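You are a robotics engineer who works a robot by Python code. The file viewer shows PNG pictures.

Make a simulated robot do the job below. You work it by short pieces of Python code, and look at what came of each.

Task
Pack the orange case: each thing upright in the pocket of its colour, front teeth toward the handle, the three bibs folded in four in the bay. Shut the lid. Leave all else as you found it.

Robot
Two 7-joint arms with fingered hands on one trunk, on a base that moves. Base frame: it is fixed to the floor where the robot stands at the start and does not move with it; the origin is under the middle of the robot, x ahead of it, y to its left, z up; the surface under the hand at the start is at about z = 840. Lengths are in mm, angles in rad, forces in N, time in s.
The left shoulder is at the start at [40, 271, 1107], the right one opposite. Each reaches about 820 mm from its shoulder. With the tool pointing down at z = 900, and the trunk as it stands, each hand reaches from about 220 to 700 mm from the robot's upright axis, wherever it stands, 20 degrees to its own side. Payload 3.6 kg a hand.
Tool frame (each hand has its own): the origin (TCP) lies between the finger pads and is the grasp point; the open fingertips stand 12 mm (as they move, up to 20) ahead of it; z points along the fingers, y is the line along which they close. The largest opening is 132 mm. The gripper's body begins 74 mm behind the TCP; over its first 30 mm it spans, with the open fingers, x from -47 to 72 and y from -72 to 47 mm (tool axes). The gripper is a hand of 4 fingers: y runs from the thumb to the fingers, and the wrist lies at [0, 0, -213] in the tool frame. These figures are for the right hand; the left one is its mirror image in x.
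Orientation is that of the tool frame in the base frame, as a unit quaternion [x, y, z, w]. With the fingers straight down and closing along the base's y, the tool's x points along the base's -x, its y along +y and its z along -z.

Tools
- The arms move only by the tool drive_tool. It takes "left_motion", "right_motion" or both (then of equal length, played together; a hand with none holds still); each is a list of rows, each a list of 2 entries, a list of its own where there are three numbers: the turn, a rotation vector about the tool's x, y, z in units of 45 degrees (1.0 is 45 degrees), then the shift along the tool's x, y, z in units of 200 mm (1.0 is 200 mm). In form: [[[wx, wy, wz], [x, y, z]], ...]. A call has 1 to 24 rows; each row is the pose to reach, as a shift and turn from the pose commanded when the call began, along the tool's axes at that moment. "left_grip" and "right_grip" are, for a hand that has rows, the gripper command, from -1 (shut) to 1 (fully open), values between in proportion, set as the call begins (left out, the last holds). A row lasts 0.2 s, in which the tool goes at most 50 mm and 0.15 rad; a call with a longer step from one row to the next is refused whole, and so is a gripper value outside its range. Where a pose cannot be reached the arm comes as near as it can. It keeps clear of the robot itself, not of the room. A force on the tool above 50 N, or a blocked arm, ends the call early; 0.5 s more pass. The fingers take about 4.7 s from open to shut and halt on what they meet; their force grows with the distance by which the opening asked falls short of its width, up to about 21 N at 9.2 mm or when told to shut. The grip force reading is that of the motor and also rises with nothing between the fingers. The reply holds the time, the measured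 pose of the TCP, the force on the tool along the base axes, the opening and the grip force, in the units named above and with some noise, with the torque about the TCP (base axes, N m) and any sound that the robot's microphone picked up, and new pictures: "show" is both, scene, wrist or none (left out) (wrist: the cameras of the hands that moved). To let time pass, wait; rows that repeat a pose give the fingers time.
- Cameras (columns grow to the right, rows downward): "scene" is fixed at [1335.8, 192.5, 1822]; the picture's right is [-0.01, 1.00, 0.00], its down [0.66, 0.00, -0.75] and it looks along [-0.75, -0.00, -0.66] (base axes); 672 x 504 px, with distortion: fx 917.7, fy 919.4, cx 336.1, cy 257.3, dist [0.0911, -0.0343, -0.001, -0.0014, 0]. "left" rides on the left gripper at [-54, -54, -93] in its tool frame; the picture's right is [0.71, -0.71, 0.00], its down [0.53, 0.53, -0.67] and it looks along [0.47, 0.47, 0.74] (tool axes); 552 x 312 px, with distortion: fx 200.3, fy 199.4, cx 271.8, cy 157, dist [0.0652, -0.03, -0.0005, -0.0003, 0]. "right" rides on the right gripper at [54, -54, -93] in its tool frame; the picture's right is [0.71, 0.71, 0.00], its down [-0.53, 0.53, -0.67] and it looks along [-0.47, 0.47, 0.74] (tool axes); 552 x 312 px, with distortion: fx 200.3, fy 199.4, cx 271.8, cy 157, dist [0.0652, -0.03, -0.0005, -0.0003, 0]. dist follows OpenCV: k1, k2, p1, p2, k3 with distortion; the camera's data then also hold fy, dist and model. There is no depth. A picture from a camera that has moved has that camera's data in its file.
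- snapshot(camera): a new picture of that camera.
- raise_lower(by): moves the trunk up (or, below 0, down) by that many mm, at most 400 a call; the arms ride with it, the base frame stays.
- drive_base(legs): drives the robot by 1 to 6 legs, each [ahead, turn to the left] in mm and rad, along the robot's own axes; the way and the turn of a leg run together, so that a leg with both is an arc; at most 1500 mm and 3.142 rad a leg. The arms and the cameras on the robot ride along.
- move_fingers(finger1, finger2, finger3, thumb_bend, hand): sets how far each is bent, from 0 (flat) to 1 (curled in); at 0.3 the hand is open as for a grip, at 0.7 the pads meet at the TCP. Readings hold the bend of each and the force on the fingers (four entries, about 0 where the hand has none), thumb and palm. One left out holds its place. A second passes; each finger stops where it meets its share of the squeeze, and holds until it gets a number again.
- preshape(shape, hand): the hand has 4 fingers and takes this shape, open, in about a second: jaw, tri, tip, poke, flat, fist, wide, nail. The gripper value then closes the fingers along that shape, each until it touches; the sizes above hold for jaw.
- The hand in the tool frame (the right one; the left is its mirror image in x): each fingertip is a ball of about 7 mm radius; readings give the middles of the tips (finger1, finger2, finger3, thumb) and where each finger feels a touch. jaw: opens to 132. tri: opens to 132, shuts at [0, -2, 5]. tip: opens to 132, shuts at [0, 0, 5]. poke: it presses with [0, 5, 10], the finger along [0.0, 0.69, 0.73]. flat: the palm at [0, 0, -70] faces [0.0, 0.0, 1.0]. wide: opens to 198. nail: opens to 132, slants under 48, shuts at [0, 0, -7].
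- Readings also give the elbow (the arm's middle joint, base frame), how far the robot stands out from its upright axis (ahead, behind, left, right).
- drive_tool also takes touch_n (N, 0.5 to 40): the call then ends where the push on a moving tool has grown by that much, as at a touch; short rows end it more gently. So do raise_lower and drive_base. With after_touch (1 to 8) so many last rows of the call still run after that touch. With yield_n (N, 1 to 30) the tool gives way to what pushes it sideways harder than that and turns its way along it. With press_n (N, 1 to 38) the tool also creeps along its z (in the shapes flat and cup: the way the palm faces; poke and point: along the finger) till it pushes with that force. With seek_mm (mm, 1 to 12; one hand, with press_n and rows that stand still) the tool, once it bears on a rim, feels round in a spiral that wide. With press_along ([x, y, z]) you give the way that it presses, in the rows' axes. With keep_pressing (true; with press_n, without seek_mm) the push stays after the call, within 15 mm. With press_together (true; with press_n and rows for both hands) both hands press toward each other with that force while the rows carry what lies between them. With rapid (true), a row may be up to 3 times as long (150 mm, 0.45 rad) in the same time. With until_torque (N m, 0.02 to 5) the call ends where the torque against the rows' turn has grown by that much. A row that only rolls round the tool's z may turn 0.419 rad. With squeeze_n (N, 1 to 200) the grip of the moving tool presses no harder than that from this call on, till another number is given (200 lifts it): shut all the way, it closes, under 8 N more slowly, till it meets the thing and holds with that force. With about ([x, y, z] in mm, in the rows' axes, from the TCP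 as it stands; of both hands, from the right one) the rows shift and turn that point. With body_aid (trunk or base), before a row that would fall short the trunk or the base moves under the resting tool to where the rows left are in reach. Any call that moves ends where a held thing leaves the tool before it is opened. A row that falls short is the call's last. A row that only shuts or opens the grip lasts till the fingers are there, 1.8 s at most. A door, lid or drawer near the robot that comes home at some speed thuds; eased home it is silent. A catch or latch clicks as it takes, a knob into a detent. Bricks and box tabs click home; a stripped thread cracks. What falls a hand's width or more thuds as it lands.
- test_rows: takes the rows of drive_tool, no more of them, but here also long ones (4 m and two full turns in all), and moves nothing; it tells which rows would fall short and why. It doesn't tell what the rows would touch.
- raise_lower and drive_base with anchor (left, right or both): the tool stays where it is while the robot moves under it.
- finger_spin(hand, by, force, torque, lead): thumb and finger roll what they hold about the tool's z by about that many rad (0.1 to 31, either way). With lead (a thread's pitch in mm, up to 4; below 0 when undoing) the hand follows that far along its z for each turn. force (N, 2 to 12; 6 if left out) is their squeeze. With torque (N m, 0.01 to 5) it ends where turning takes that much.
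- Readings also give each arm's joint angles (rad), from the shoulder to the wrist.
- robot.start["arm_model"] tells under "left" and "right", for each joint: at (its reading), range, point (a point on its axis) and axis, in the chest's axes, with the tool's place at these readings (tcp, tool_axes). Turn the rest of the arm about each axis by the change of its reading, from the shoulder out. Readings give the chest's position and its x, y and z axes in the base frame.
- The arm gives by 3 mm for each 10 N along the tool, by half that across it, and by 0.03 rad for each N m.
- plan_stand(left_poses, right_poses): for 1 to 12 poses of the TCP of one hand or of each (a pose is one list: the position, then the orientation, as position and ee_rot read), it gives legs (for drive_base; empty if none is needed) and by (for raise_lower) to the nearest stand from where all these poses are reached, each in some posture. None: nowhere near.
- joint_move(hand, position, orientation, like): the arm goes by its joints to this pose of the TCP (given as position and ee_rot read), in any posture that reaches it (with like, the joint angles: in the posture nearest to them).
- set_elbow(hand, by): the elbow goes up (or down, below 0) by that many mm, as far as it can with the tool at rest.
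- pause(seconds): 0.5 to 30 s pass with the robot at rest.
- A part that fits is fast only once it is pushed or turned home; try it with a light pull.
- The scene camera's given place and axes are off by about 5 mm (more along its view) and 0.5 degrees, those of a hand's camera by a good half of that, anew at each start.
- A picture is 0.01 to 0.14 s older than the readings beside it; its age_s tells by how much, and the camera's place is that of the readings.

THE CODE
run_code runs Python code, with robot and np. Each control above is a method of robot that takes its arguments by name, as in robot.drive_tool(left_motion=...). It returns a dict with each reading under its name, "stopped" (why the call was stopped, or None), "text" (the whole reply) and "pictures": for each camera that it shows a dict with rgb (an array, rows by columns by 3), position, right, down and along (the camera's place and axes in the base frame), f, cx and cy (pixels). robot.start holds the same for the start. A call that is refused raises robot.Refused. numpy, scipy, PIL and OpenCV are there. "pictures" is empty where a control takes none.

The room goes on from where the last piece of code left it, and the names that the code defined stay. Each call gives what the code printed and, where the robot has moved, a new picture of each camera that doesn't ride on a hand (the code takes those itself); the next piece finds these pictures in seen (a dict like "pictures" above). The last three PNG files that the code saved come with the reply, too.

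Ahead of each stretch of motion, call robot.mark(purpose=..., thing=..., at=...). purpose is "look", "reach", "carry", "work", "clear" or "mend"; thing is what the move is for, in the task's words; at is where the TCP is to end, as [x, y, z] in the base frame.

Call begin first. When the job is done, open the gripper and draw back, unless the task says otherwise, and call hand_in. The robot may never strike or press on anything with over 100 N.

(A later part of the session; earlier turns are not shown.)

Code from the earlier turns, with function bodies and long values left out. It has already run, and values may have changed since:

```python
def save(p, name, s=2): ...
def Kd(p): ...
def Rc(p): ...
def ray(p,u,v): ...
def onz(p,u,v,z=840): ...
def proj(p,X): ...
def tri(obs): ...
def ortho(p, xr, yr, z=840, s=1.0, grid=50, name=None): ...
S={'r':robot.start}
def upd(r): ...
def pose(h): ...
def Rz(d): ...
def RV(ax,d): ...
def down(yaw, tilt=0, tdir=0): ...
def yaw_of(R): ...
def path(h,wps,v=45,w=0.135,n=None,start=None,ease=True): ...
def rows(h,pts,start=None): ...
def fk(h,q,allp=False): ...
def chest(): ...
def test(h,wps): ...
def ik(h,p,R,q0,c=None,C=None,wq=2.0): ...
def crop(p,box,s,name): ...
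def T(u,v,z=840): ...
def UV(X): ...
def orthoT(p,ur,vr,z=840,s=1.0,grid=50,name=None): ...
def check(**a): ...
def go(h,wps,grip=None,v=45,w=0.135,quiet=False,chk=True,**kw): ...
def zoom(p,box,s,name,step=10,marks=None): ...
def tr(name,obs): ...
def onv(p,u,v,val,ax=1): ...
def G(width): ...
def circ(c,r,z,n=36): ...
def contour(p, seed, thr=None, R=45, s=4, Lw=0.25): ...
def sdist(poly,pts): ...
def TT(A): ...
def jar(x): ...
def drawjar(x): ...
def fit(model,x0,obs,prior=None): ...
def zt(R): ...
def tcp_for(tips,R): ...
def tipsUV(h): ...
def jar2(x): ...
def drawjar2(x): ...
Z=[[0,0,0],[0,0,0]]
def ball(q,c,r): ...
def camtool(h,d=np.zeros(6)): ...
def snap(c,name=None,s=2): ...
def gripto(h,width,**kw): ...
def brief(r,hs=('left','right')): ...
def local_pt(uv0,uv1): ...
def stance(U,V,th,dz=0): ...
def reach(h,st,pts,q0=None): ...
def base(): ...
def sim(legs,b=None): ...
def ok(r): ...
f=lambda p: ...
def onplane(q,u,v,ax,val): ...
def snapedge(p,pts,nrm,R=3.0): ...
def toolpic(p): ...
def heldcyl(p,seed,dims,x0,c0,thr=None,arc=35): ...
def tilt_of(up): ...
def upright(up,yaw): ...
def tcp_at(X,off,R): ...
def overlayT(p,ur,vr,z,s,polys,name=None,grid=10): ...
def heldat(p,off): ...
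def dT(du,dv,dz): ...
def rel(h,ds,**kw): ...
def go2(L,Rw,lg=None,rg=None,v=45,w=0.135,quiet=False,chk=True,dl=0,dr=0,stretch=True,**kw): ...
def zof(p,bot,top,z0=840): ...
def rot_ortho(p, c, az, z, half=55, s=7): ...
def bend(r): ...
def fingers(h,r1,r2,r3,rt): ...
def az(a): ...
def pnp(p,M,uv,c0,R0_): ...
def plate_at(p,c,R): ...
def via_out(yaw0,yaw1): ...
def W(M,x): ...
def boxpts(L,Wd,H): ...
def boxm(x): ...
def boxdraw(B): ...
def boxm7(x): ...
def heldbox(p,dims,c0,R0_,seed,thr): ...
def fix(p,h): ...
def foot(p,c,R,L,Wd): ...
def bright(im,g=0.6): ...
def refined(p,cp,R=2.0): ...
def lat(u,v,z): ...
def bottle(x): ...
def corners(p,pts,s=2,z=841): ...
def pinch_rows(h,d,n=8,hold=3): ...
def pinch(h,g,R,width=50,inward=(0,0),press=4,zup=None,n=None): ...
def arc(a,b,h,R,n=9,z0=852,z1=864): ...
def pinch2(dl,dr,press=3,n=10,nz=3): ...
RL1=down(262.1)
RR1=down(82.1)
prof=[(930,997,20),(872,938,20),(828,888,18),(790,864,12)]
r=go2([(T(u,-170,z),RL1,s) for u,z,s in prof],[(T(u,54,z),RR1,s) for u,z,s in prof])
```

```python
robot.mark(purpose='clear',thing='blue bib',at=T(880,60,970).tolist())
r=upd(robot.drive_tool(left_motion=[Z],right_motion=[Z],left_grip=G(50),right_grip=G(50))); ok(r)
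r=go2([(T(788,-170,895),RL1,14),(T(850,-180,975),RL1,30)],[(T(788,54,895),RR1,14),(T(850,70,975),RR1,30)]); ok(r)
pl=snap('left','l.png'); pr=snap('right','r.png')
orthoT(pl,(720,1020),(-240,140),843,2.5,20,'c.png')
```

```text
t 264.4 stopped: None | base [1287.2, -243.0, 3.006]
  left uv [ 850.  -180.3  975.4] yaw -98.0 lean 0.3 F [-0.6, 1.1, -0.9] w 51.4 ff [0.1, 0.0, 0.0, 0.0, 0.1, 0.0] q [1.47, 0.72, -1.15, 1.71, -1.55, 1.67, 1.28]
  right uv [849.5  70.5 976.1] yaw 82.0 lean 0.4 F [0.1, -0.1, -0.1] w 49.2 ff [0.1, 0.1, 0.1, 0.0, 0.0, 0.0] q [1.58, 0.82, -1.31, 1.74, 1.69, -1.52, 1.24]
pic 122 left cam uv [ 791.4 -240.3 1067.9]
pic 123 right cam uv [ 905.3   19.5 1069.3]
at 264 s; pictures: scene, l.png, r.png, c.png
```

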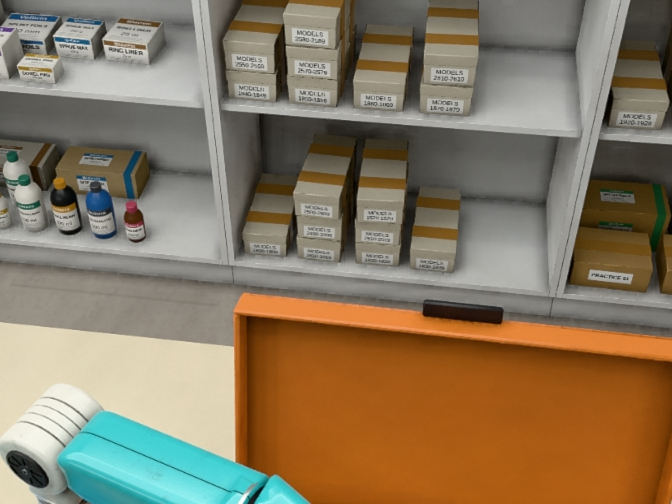

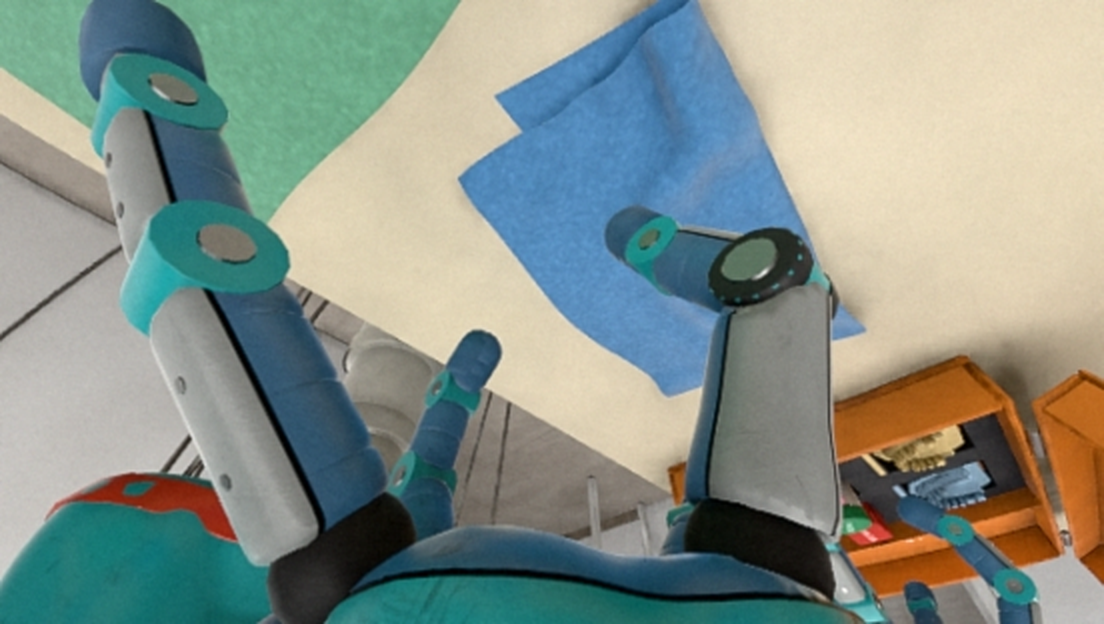

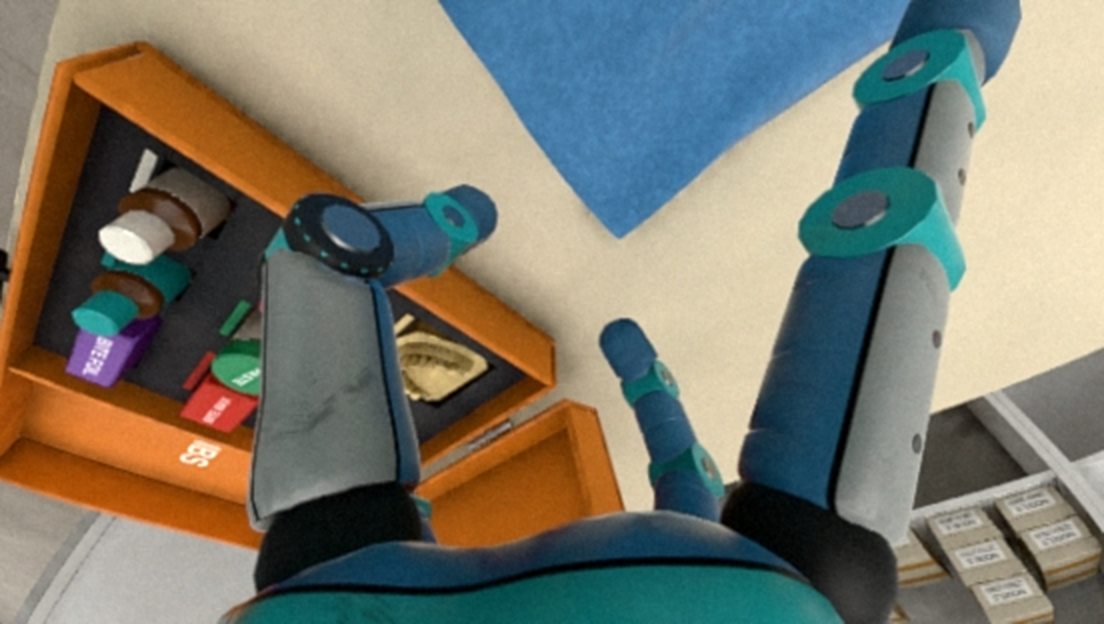

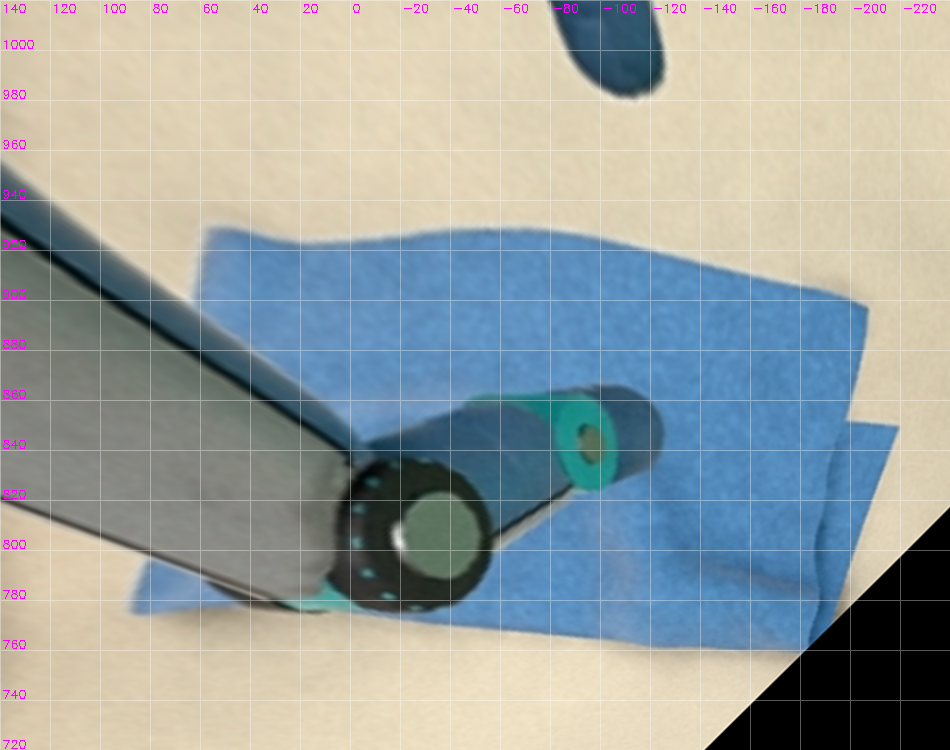

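```python
print(corners(pl,[(459,179),(497,96),(668,395),(864,330),(575,325),(520,260)],z=842))
RL2=down(-22); RR2=down(170)
robot.mark(purpose='mend',thing='blue bib',at=T(876,14,852).tolist())
r=go2([(T(900,-166,895),RL2,30),(T(900,-164,855),RL2,14)],[(T(918,18,895),RR2,30),(T(918,15,855),RR2,14)]); ok(r)
r=upd(robot.drive_tool(left_motion=[Z]*4,right_motion=[Z]*4,press_n=3)); brief(r)
pl=snap('left','l.png'); pr=snap('right','r.png')
```

```text
[[ 897.2 -205.6]
 [ 848.7 -217.9]
 [ 927.6   56.3]
 [ 775.3   88. ]
 [ 928.2  -70.7]
 [ 913.6 -142.5]]
t 267.9 stopped: None | base [1287.2, -243.1, 3.006]
  left uv [ 899.5 -162.9  855.2] yaw -21.6 lean 0.2 F [-0.7, 0.8, -0.5] w 51.4 ff [0.1, 0.0, 0.0, 0.1, 0.1, 0.0] q [1.27, 0.65, -1.27, 1.85, -1.78, 1.53, 2.77]
  right uv [918.9  14.5 854.7] yaw -189.9 lean 0.4 F [0.0, -0.4, 0.0] w 49.2 ff [0.0, 0.0, 0.0, 0.0, 0.1, 0.1] q [1.44, 0.63, -1.45, 1.88, 1.45, -1.38, 0.01]
t 269.0 stopped: None | base [1287.2, -243.1, 3.006]
  left uv [ 900.  -162.6  850.4] yaw -21.6 lean 0.1 F [-0.9, 0.8, 1.5] w 51.4 ff [0.0, 0.0, 0.0, 0.0, 0.0, 0.0] q [1.26, 0.65, -1.27, 1.85, -1.79, 1.52, 2.76]
  right uv [918.5  14.4 851.8] yaw -189.9 lean 0.3 F [-0.2, -0.6, 3.1] w 49.6 ff [0.0, 0.1, 0.0, 0.1, 0.0, 0.1] q [1.43, 0.63, -1.46, 1.88, 1.44, -1.38, 0.0]
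pic 124 left cam uv [ 942.2 -234.   943.4]
pic 125 right cam uv [972.   68.1 944.9]
at 269 s; pictures: scene, l.png, r.png
```

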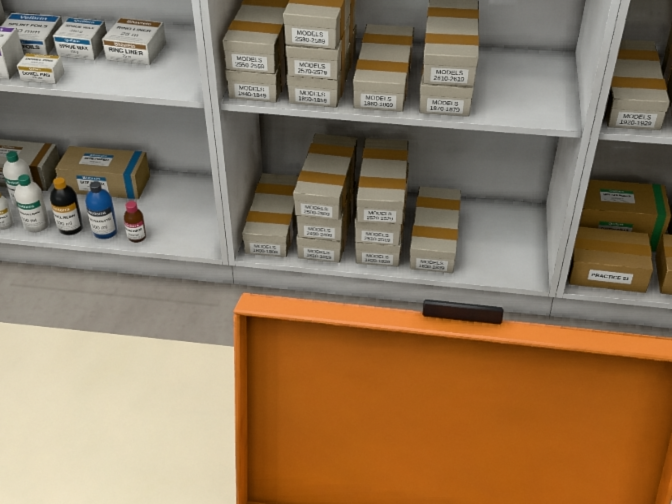

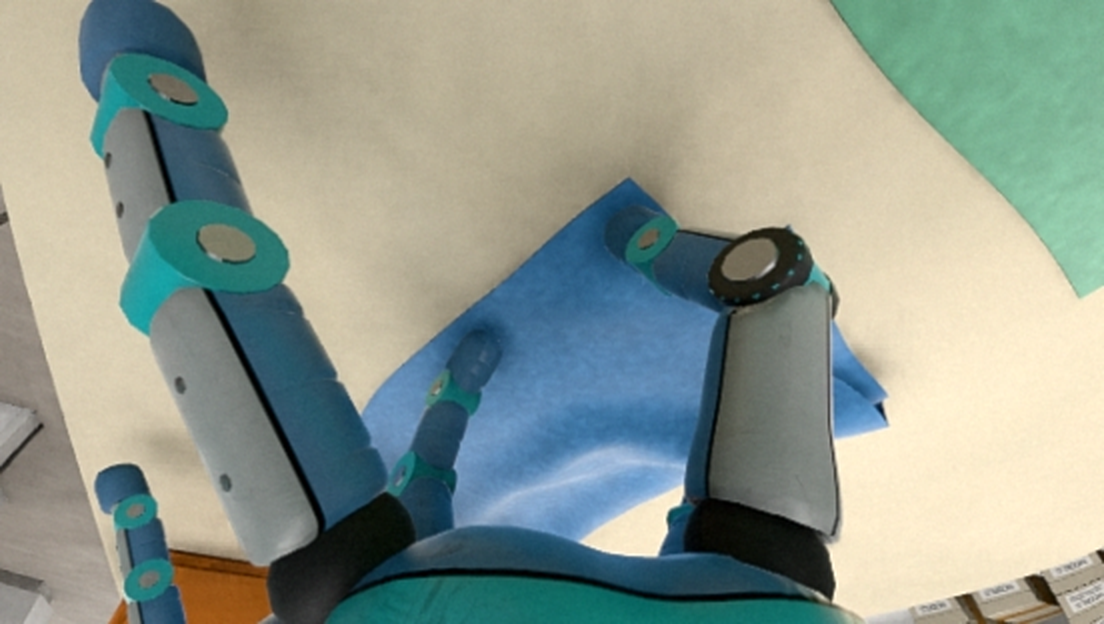

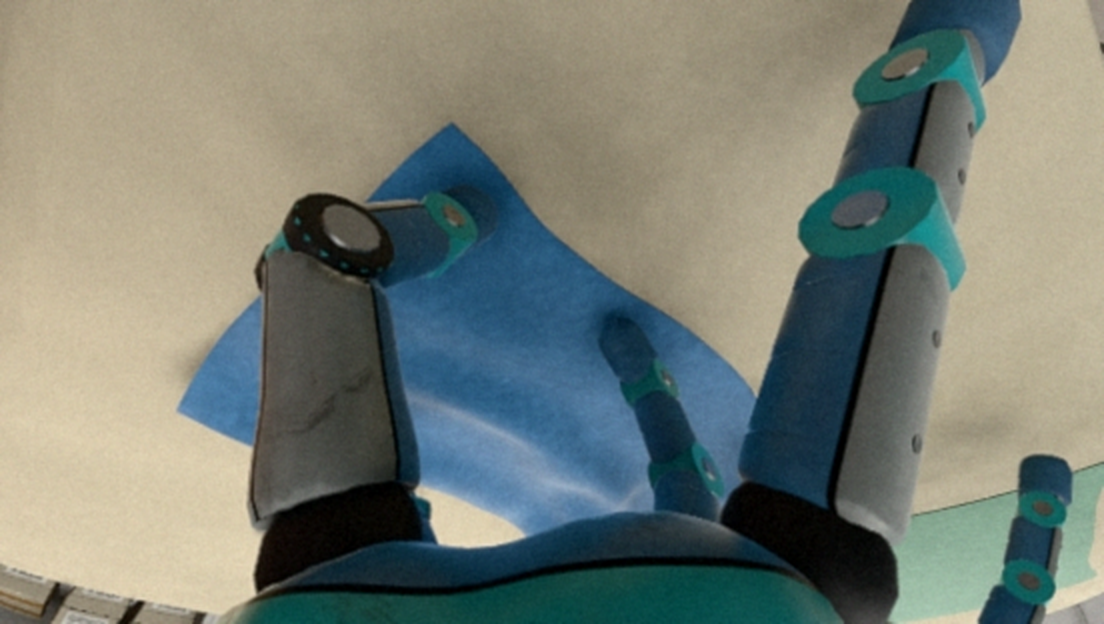

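```python
r=upd(robot.drive_tool(left_motion=pinch_rows('left',(-40,-8),6,1),right_motion=pinch_rows('right',(-42,0),6,1),press_n=3)); brief(r)
pl=snap('left','l.png'); pr=snap('right','r.png')
orthoT(pr,(700,960),(-240,140),843,2.5,20,'c.png')
```

```text
t 270.9 stopped: None | base [1287.2, -243.1, 3.006]
  left uv [ 860.3 -170.6  850.6] yaw -21.6 lean 0.3 F [0.2, 2.5, 1.8] w 51.8 ff [0.1, 0.1, 0.0, 0.1, 0.0, 0.1] q [1.28, 0.64, -1.26, 1.7, -1.77, 1.51, 2.63]
  right uv [877.2  14.4 852. ] yaw -189.8 lean 0.3 F [0.6, -2.3, 4.1] w 50.0 ff [0.0, 0.1, 0.0, 0.0, 0.0, 0.1] q [1.43, 0.6, -1.44, 1.71, 1.47, -1.38, -0.14]
pic 126 left cam uv [ 902.5 -242.1  943.1]
pic 127 right cam uv [930.6  68.4 945. ]
at 271 s; pictures: scene, l.png, r.png, c.png
```

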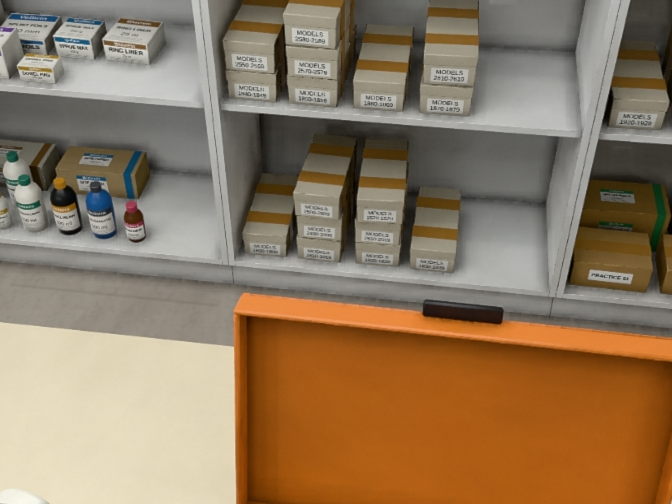

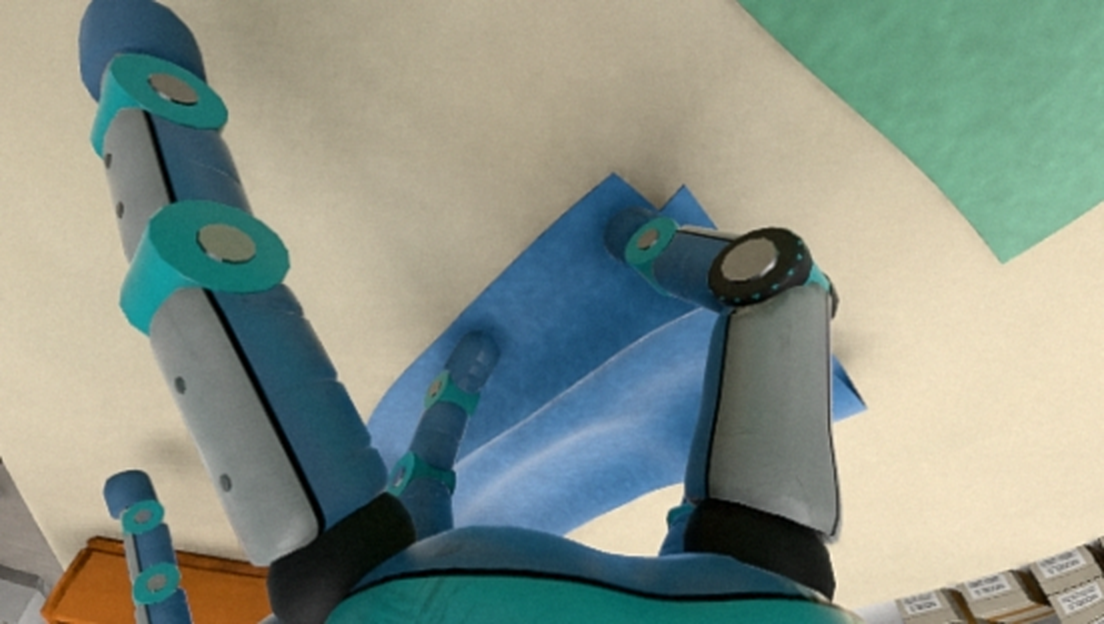

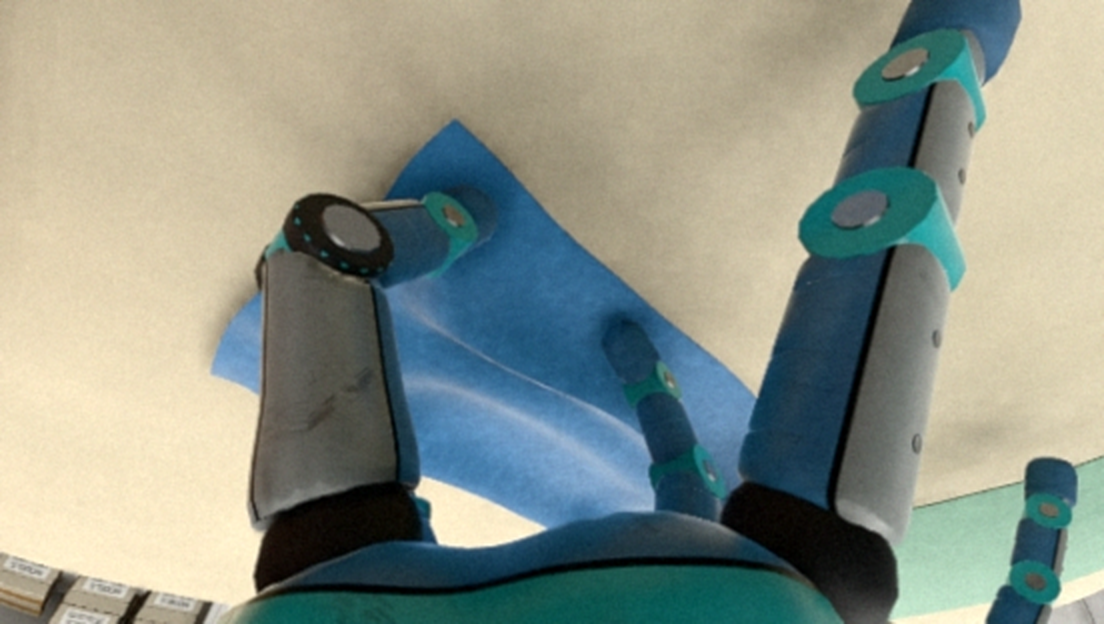

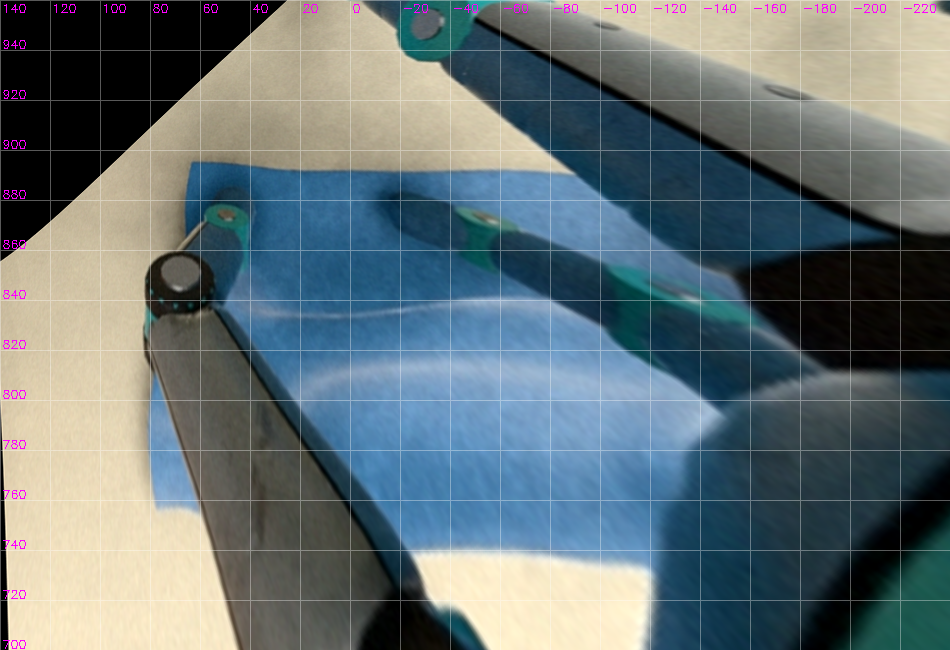

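```python
robot.mark(purpose='work',thing='blue bib',at=T(812,14,857).tolist())
r=go2([(T(856,-170,856),RL2,6),(T(800,-165,856),RL2,12),(T(790,-165,880),RL2,14),(T(830,-215,985),down(-40),30)],
      [(T(873,14,857),RR2,6),(T(815,18,857),RR2,12),(T(805,18,880),RR2,14),(T(830,10,985),down(172),30)]); ok(r)
pl=snap('left','l.png'); pr=snap('right','r.png')
orthoT(pl,(700,960),(-240,140),843,2.5,20,'c.png')
```

```text
t 274.0 stopped: None | base [1287.2, -243.1, 3.006]
  left uv [ 829.6 -215.4  983.9] yaw -40.1 lean 0.1 F [-1.0, 0.8, -0.7] w 50.3 ff [0.1, 0.0, 0.0, 0.0, 0.0, 0.0] q [1.46, 0.8, -1.12, 1.68, -1.54, 1.69, 2.18]
  right uv [829.5  10.1 982.8] yaw -188.1 lean 0.3 F [-0.1, -0.4, -0.1] w 50.0 ff [0.1, 0.0, 0.1, 0.1, 0.0, 0.2] q [1.63, 0.61, -1.29, 1.53, 1.68, -1.58, -0.32]
pic 128 left cam uv [ 848.  -296.7 1076.6]
pic 129 right cam uv [ 881.7   65.1 1076.2]
at 274 s; pictures: scene, l.png, r.png, c.png
```

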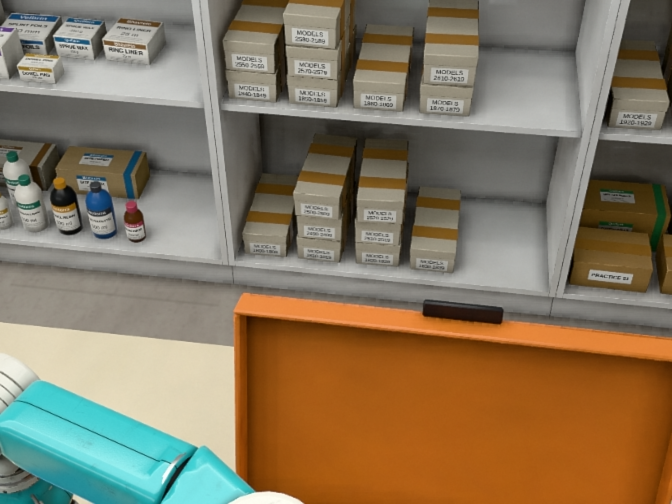

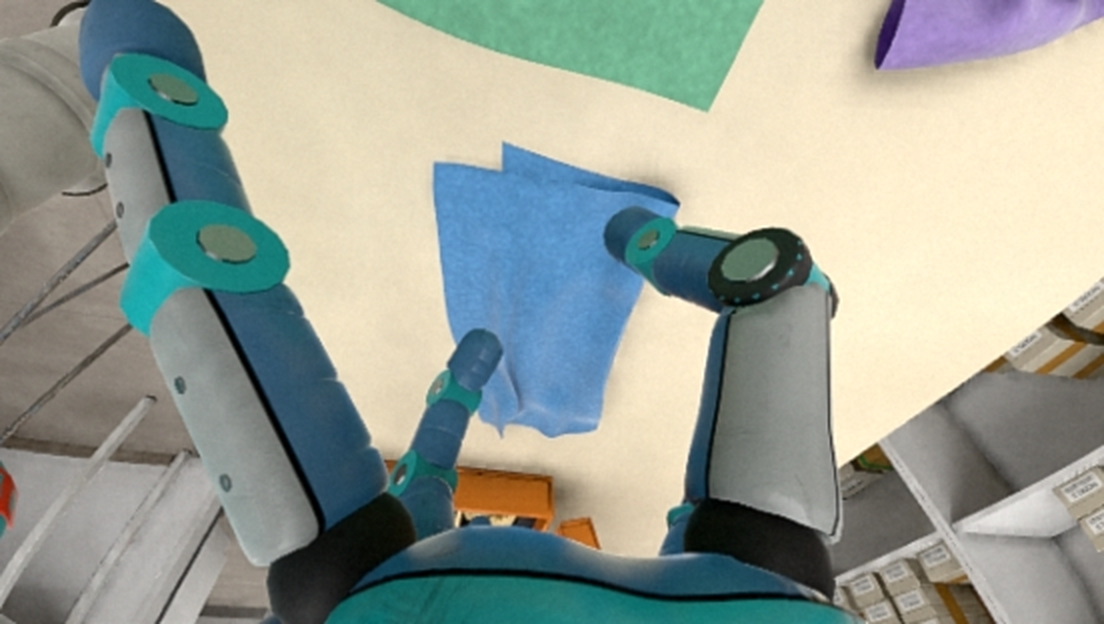

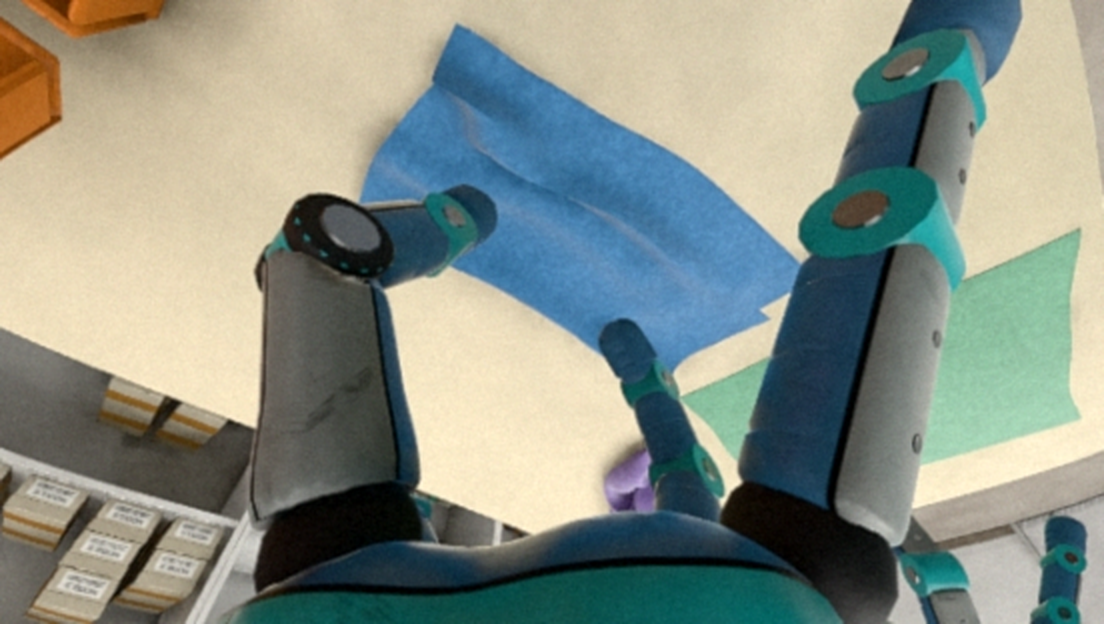

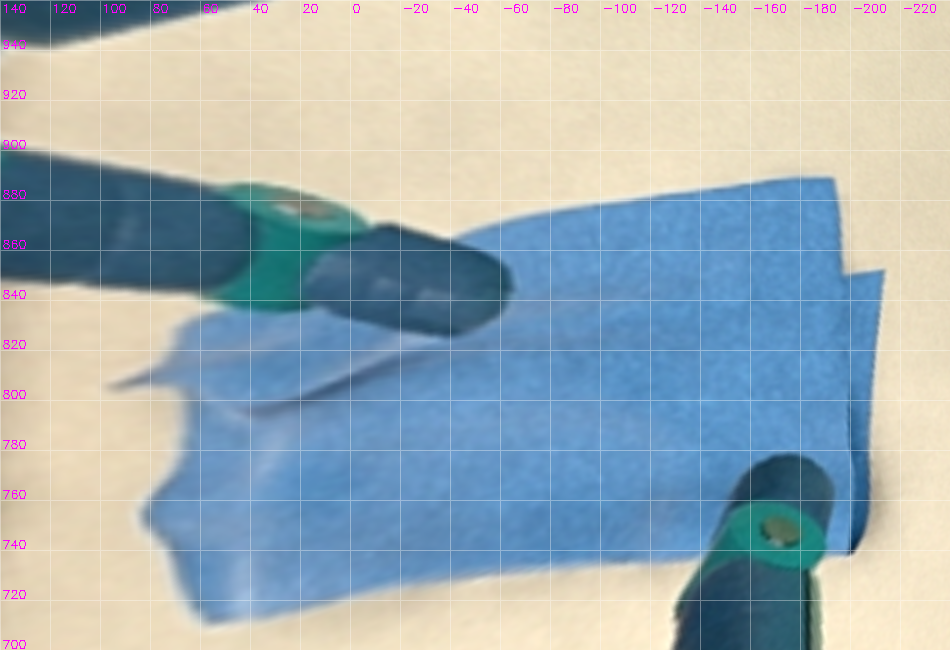

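```python
orthoT(pr,(680,940),(-240,140),844,2.5,20,'c.png')
zoom(pr,(170,0,330,160),6,'a.png')
zoom(pl,(205,60,350,230),6,'b.png')
print(corners(pr,[(457,24),(540,78),(610,118),(690,162),(745,212),(798,262),(433,80),(372,162),(362,200)],z=844))
```

```text
[[ 834.7   76.1]
 [ 846.5   33.9]
 [ 859.6   -5.6]
 [ 876.9  -56.5]
 [ 883.8 -108. ]
 [ 890.8 -168.4]
 [ 807.7   71.2]
 [ 748.4   72.3]
 [ 722.9   65. ]]
at 274 s; pictures: c.png, a.png, b.png
```

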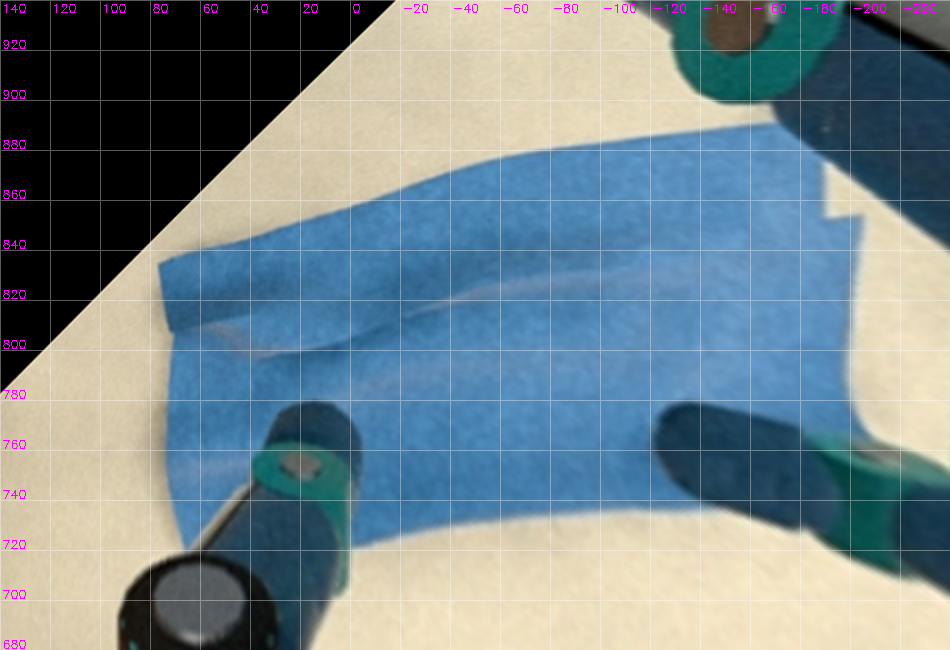

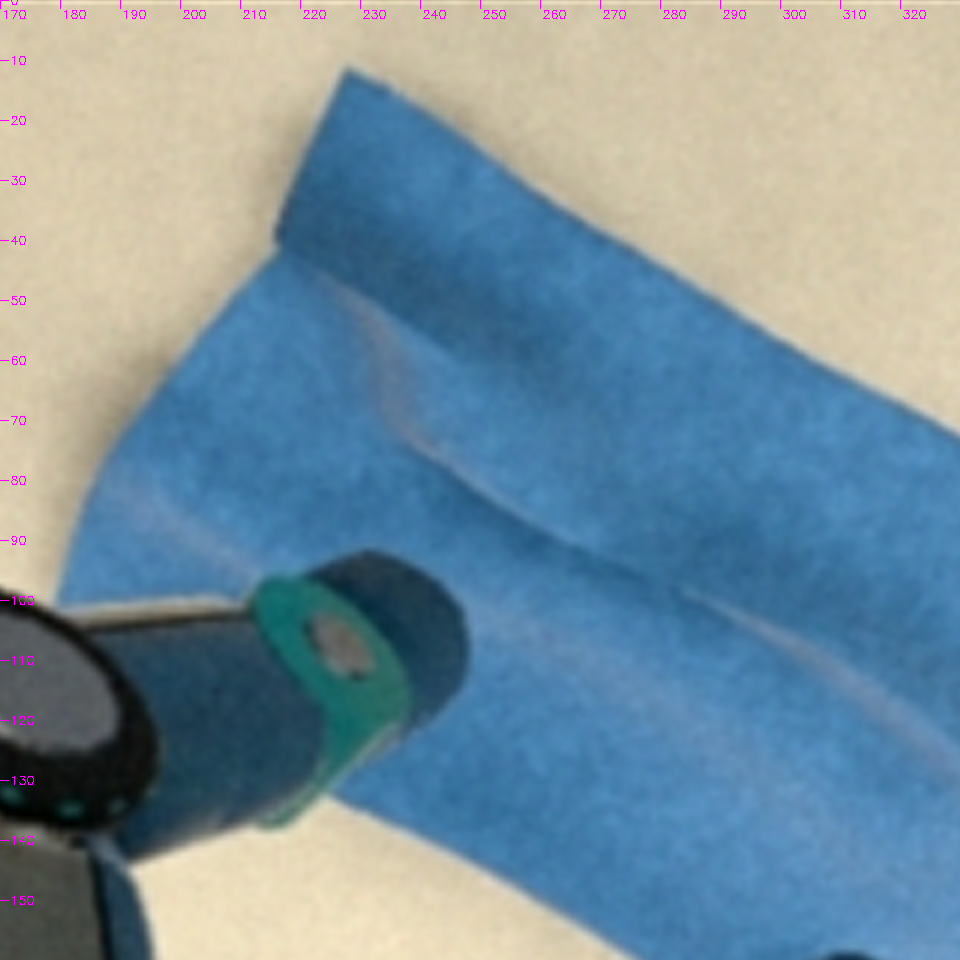

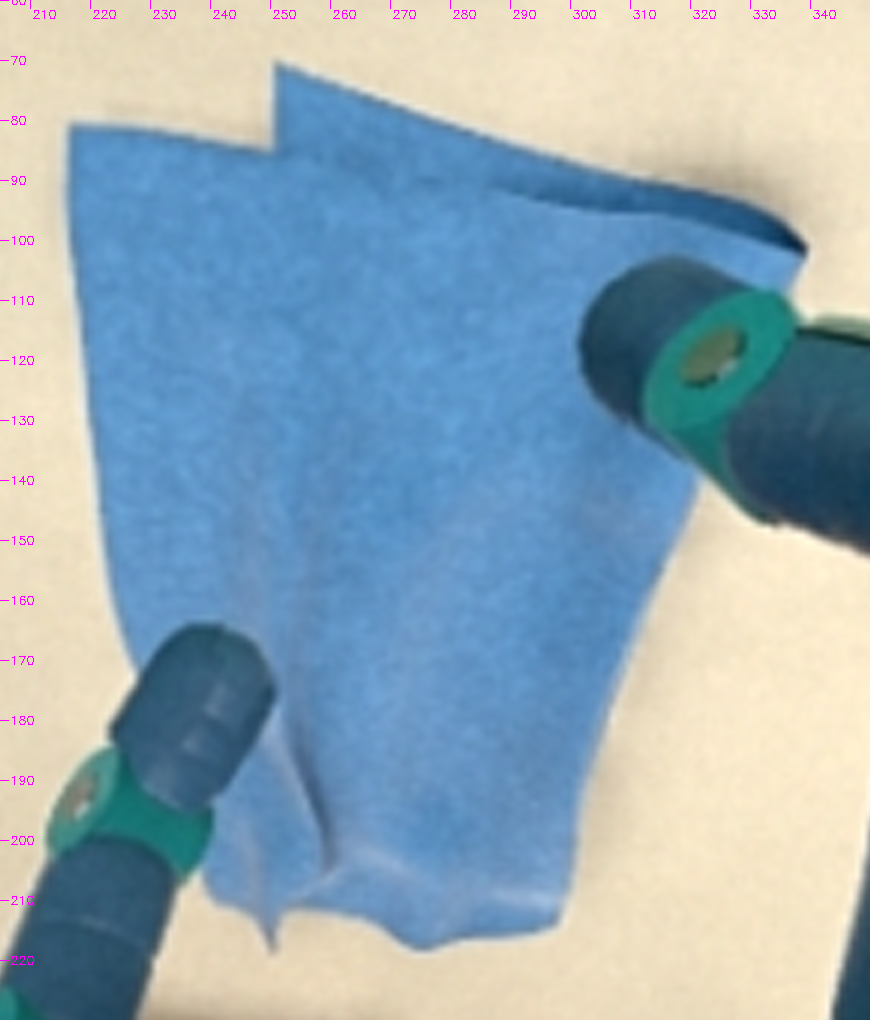

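```python
robot.mark(purpose='mend',thing='blue bib',at=T(882,20,852).tolist())
RR3=down(188); RL2=down(-14)
r=go2([(T(872,-185,930),RL2,20)],[(T(846,20,890),RR3,26),(T(847,20,855),RR3,14)]); ok(r)
r=upd(robot.drive_tool(right_motion=[Z]*4,press_n=3)); brief(r,('right',))
r=upd(robot.drive_tool(right_motion=pinch_rows('right',(36,2),5,1),press_n=3)); brief(r,('right',))
pl=snap('left','l.png'); pr=snap('right','r.png')
orthoT(pr,(680,940),(-240,140),844,2.5,20,'c.png')
```

```text
t 275.9 stopped: None | base [1287.2, -243.1, 3.006]
  left uv [ 872.2 -184.3  930.1] yaw -14.1 lean 0.5 F [-0.6, 0.8, -0.9] w 50.3 ff [0.0, 0.1, 0.1, 0.2, 0.0, 0.1] q [1.39, 0.74, -1.18, 1.83, -1.63, 1.62, 2.81]
  right uv [847.4  20.3 855.1] yaw -172.1 lean 0.3 F [-0.1, -0.3, 0.2] w 50.0 ff [0.0, 0.1, 0.0, 0.1, 0.1, 0.0] q [1.43, 0.59, -1.42, 1.6, 1.49, -1.39, -0.55]
t 276.9 stopped: None | base [1287.2, -243.1, 3.006]
  right uv [847.   19.8 851.3] yaw -172.2 lean 0.1 F [0.3, -0.2, 1.5] w 50.3 ff [0.1, 0.1, 0.0, 0.0, 0.0, 0.0] q [1.42, 0.59, -1.42, 1.59, 1.48, -1.39, -0.56]
t 278.3 stopped: None | base [1287.2, -243.1, 3.006]
  right uv [882.9  22.  851.6] yaw -172.2 lean 0.2 F [-0.9, -0.4, 3.1] w 50.3 ff [0.1, 0.0, 0.0, 0.0, 0.1, 0.0] q [1.41, 0.63, -1.42, 1.76, 1.45, -1.39, -0.43]
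pic 130 left cam uv [ 923.2 -249.3 1022.7]
pic 131 right cam uv [917.6  89.7 944.3]
at 278 s; pictures: scene, l.png, r.png, c.png
```

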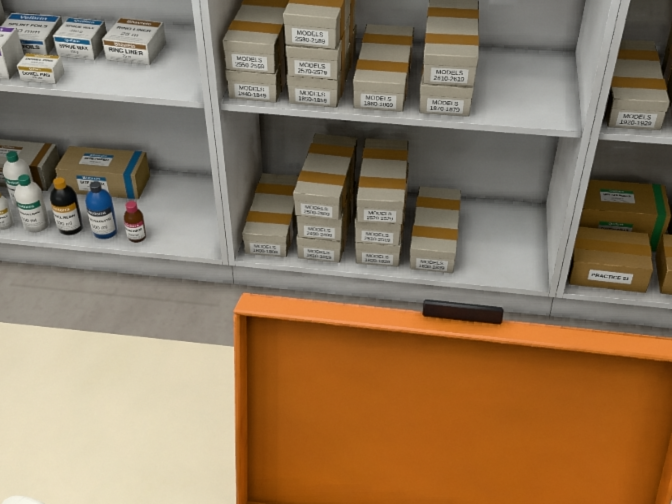

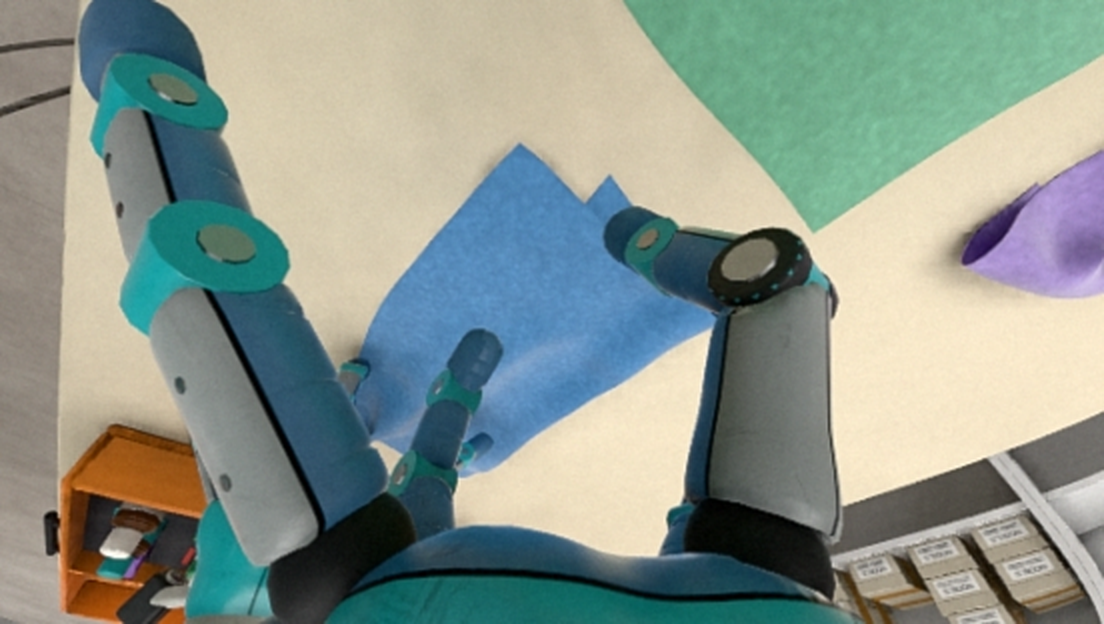

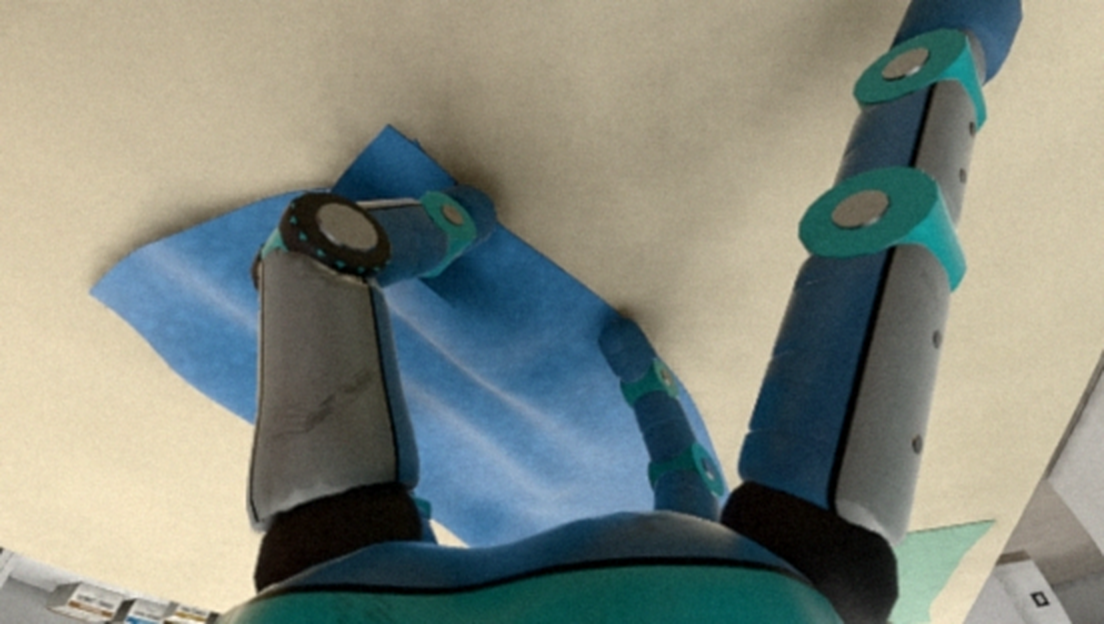

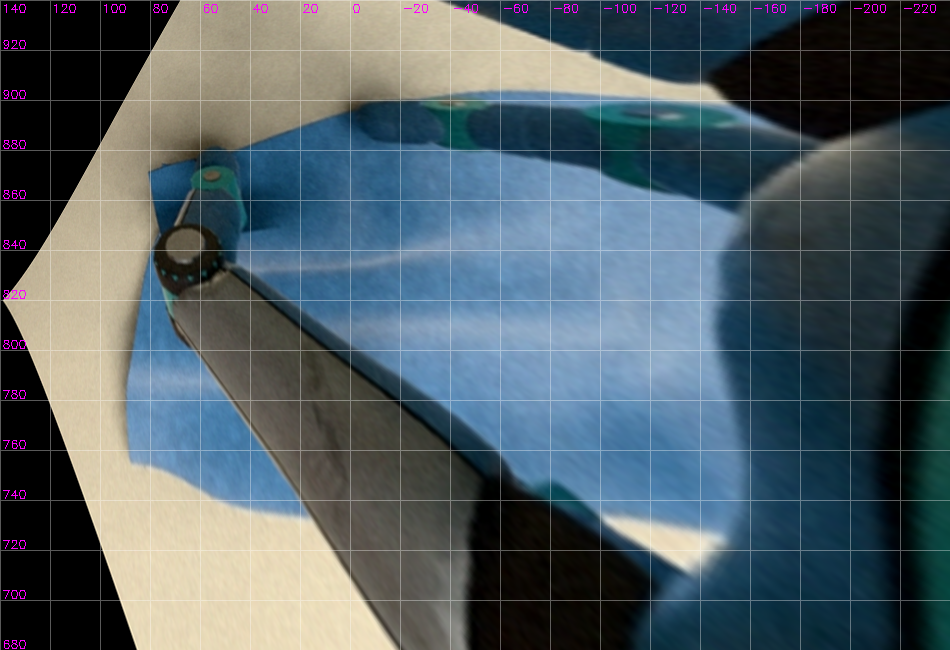

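```python
c=corners(pl,[(520,143),(609,175),(430,240),(385,300)],z=843); print(c)
RL2=down(-20)
robot.mark(purpose='mend',thing='blue bib',at=T(856,-160,852).tolist())
ok(go('left',[(T(c[0,0]+1,c[0,1]+38,880),RL2,22),(T(c[0,0]+1,c[0,1]+38,854),RL2,12)]))
r=upd(robot.drive_tool(left_motion=[Z]*4,press_n=3)); brief(r,('left',))
print(tipsUV('left').round(0))
r=upd(robot.drive_tool(left_motion=pinch_rows('left',(-31,-8),5,1),press_n=3)); brief(r,('left',))
pl=snap('left','l.png'); pr=snap('right','r.png')
```

```text
[[ 891.5 -195.5]
 [ 851.4 -209.6]
 [ 898.7 -127.9]
 [ 899.5  -75.7]]
t 279.9 stopped: None | base [1287.2, -243.1, 3.006]
  left uv [ 893.2 -157.4  853.7] yaw -19.9 lean 0.0 F [-0.7, 0.7, -0.9] w 50.3 ff [0.0, 0.0, 0.0, 0.1, 0.0, 0.0] q [1.28, 0.63, -1.28, 1.82, -1.78, 1.52, 2.79]
t 281.2 stopped: None | base [1287.2, -243.1, 3.006]
  left uv [ 893.  -156.4  850.1] yaw -20.0 lean 0.3 F [-0.7, 0.5, 3.7] w 50.3 ff [0.0, 0.0, 0.1, 0.0, 0.0, 0.0] q [1.28, 0.63, -1.28, 1.81, -1.79, 1.51, 2.78]
[[ 987. -177.  859.]
 [ 900. -126.  845.]
 [ 799. -136.  859.]
 [ 886. -188.  845.]]
t 282.6 stopped: None | base [1287.2, -243.1, 3.006]
  left uv [ 862.6 -164.9  850.5] yaw -20.0 lean 0.3 F [-0.1, 0.7, 1.8] w 51.1 ff [0.1, 0.0, 0.1, 0.0, 0.1, 0.0] q [1.29, 0.63, -1.27, 1.7, -1.77, 1.5, 2.67]
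pic 132 left cam uv [ 907.  -235.2  942.9]
pic 133 right cam uv [918.   89.4 944.4]
at 283 s; pictures: scene, l.png, r.png
```

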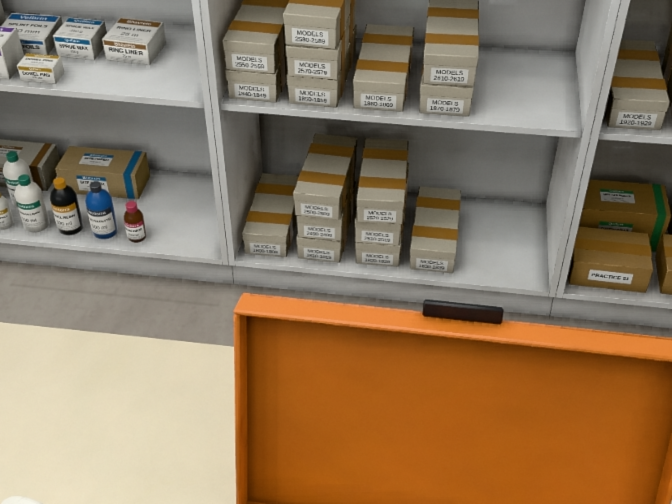

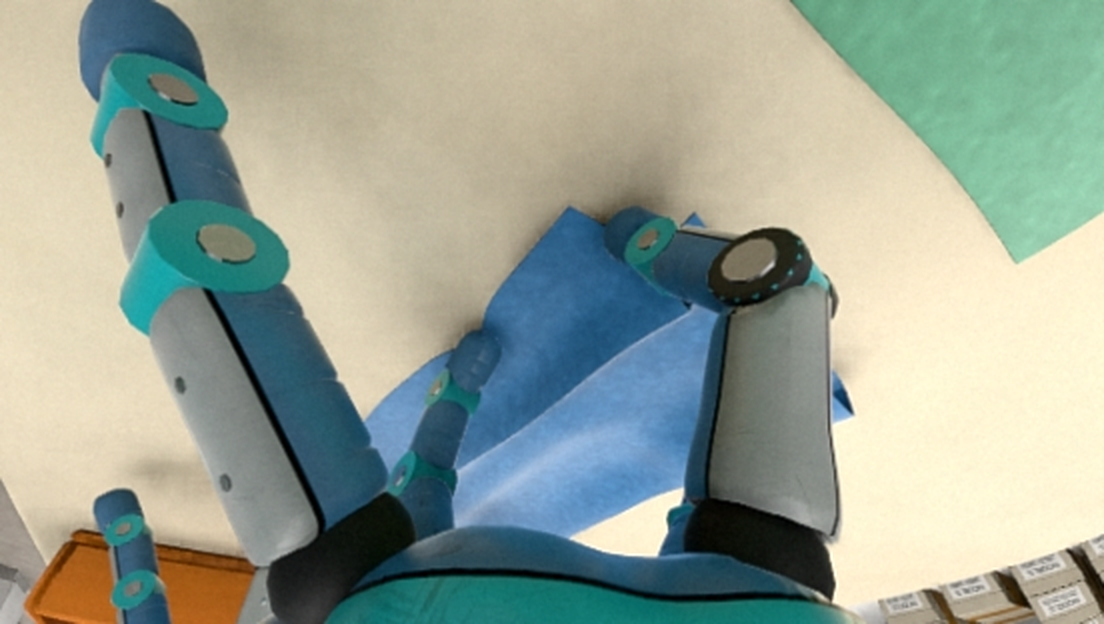

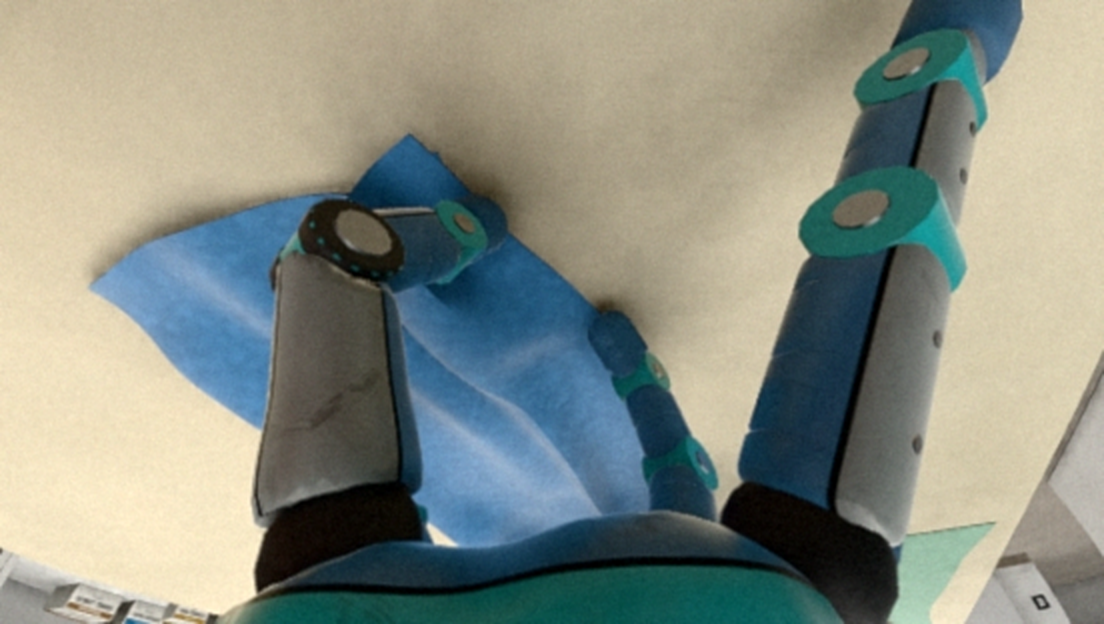

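```python
print(S['r']['right_width'])
robot.mark(purpose='reach',thing='blue bib',at=T(812,-30,985).tolist())
r=go2([(T(863,-165,880),RL2,12),(T(830,-250,990),down(-45),30)],[(T(883,22,880),RR3,12),(T(815,-25,975),down(174),30)],rg=G(76)); ok(r)
pl=snap('left','l.png'); pr=snap('right','r.png')
orthoT(pl,(680,940),(-240,140),846,2.5,20,'c.png')
```

```text
42.5
t 284.7 stopped: None | base [1287.2, -243.1, 3.006]
  left uv [ 829.3 -249.9  987.9] yaw -45.2 lean 0.3 F [-1.1, 0.9, -1.0] w 50.7 ff [0.0, 0.0, 0.0, 0.0, 0.0, 0.1] q [1.44, 0.89, -1.11, 1.71, -1.52, 1.69, 2.03]
  right uv [815.5 -24.6 974.3] yaw -185.6 lean 0.2 F [0.2, -0.5, -0.3] w 75.5 ff [0.0, 0.0, 0.0, 0.0, 0.0, 0.1] q [1.64, 0.49, -1.29, 1.37, 1.66, -1.58, -0.4]
pic 134 left cam uv [ 840.3 -332.7 1080.5]
pic 135 right cam uv [ 865.    33.  1067.3]
at 285 s; pictures: scene, l.png, r.png, c.png
```

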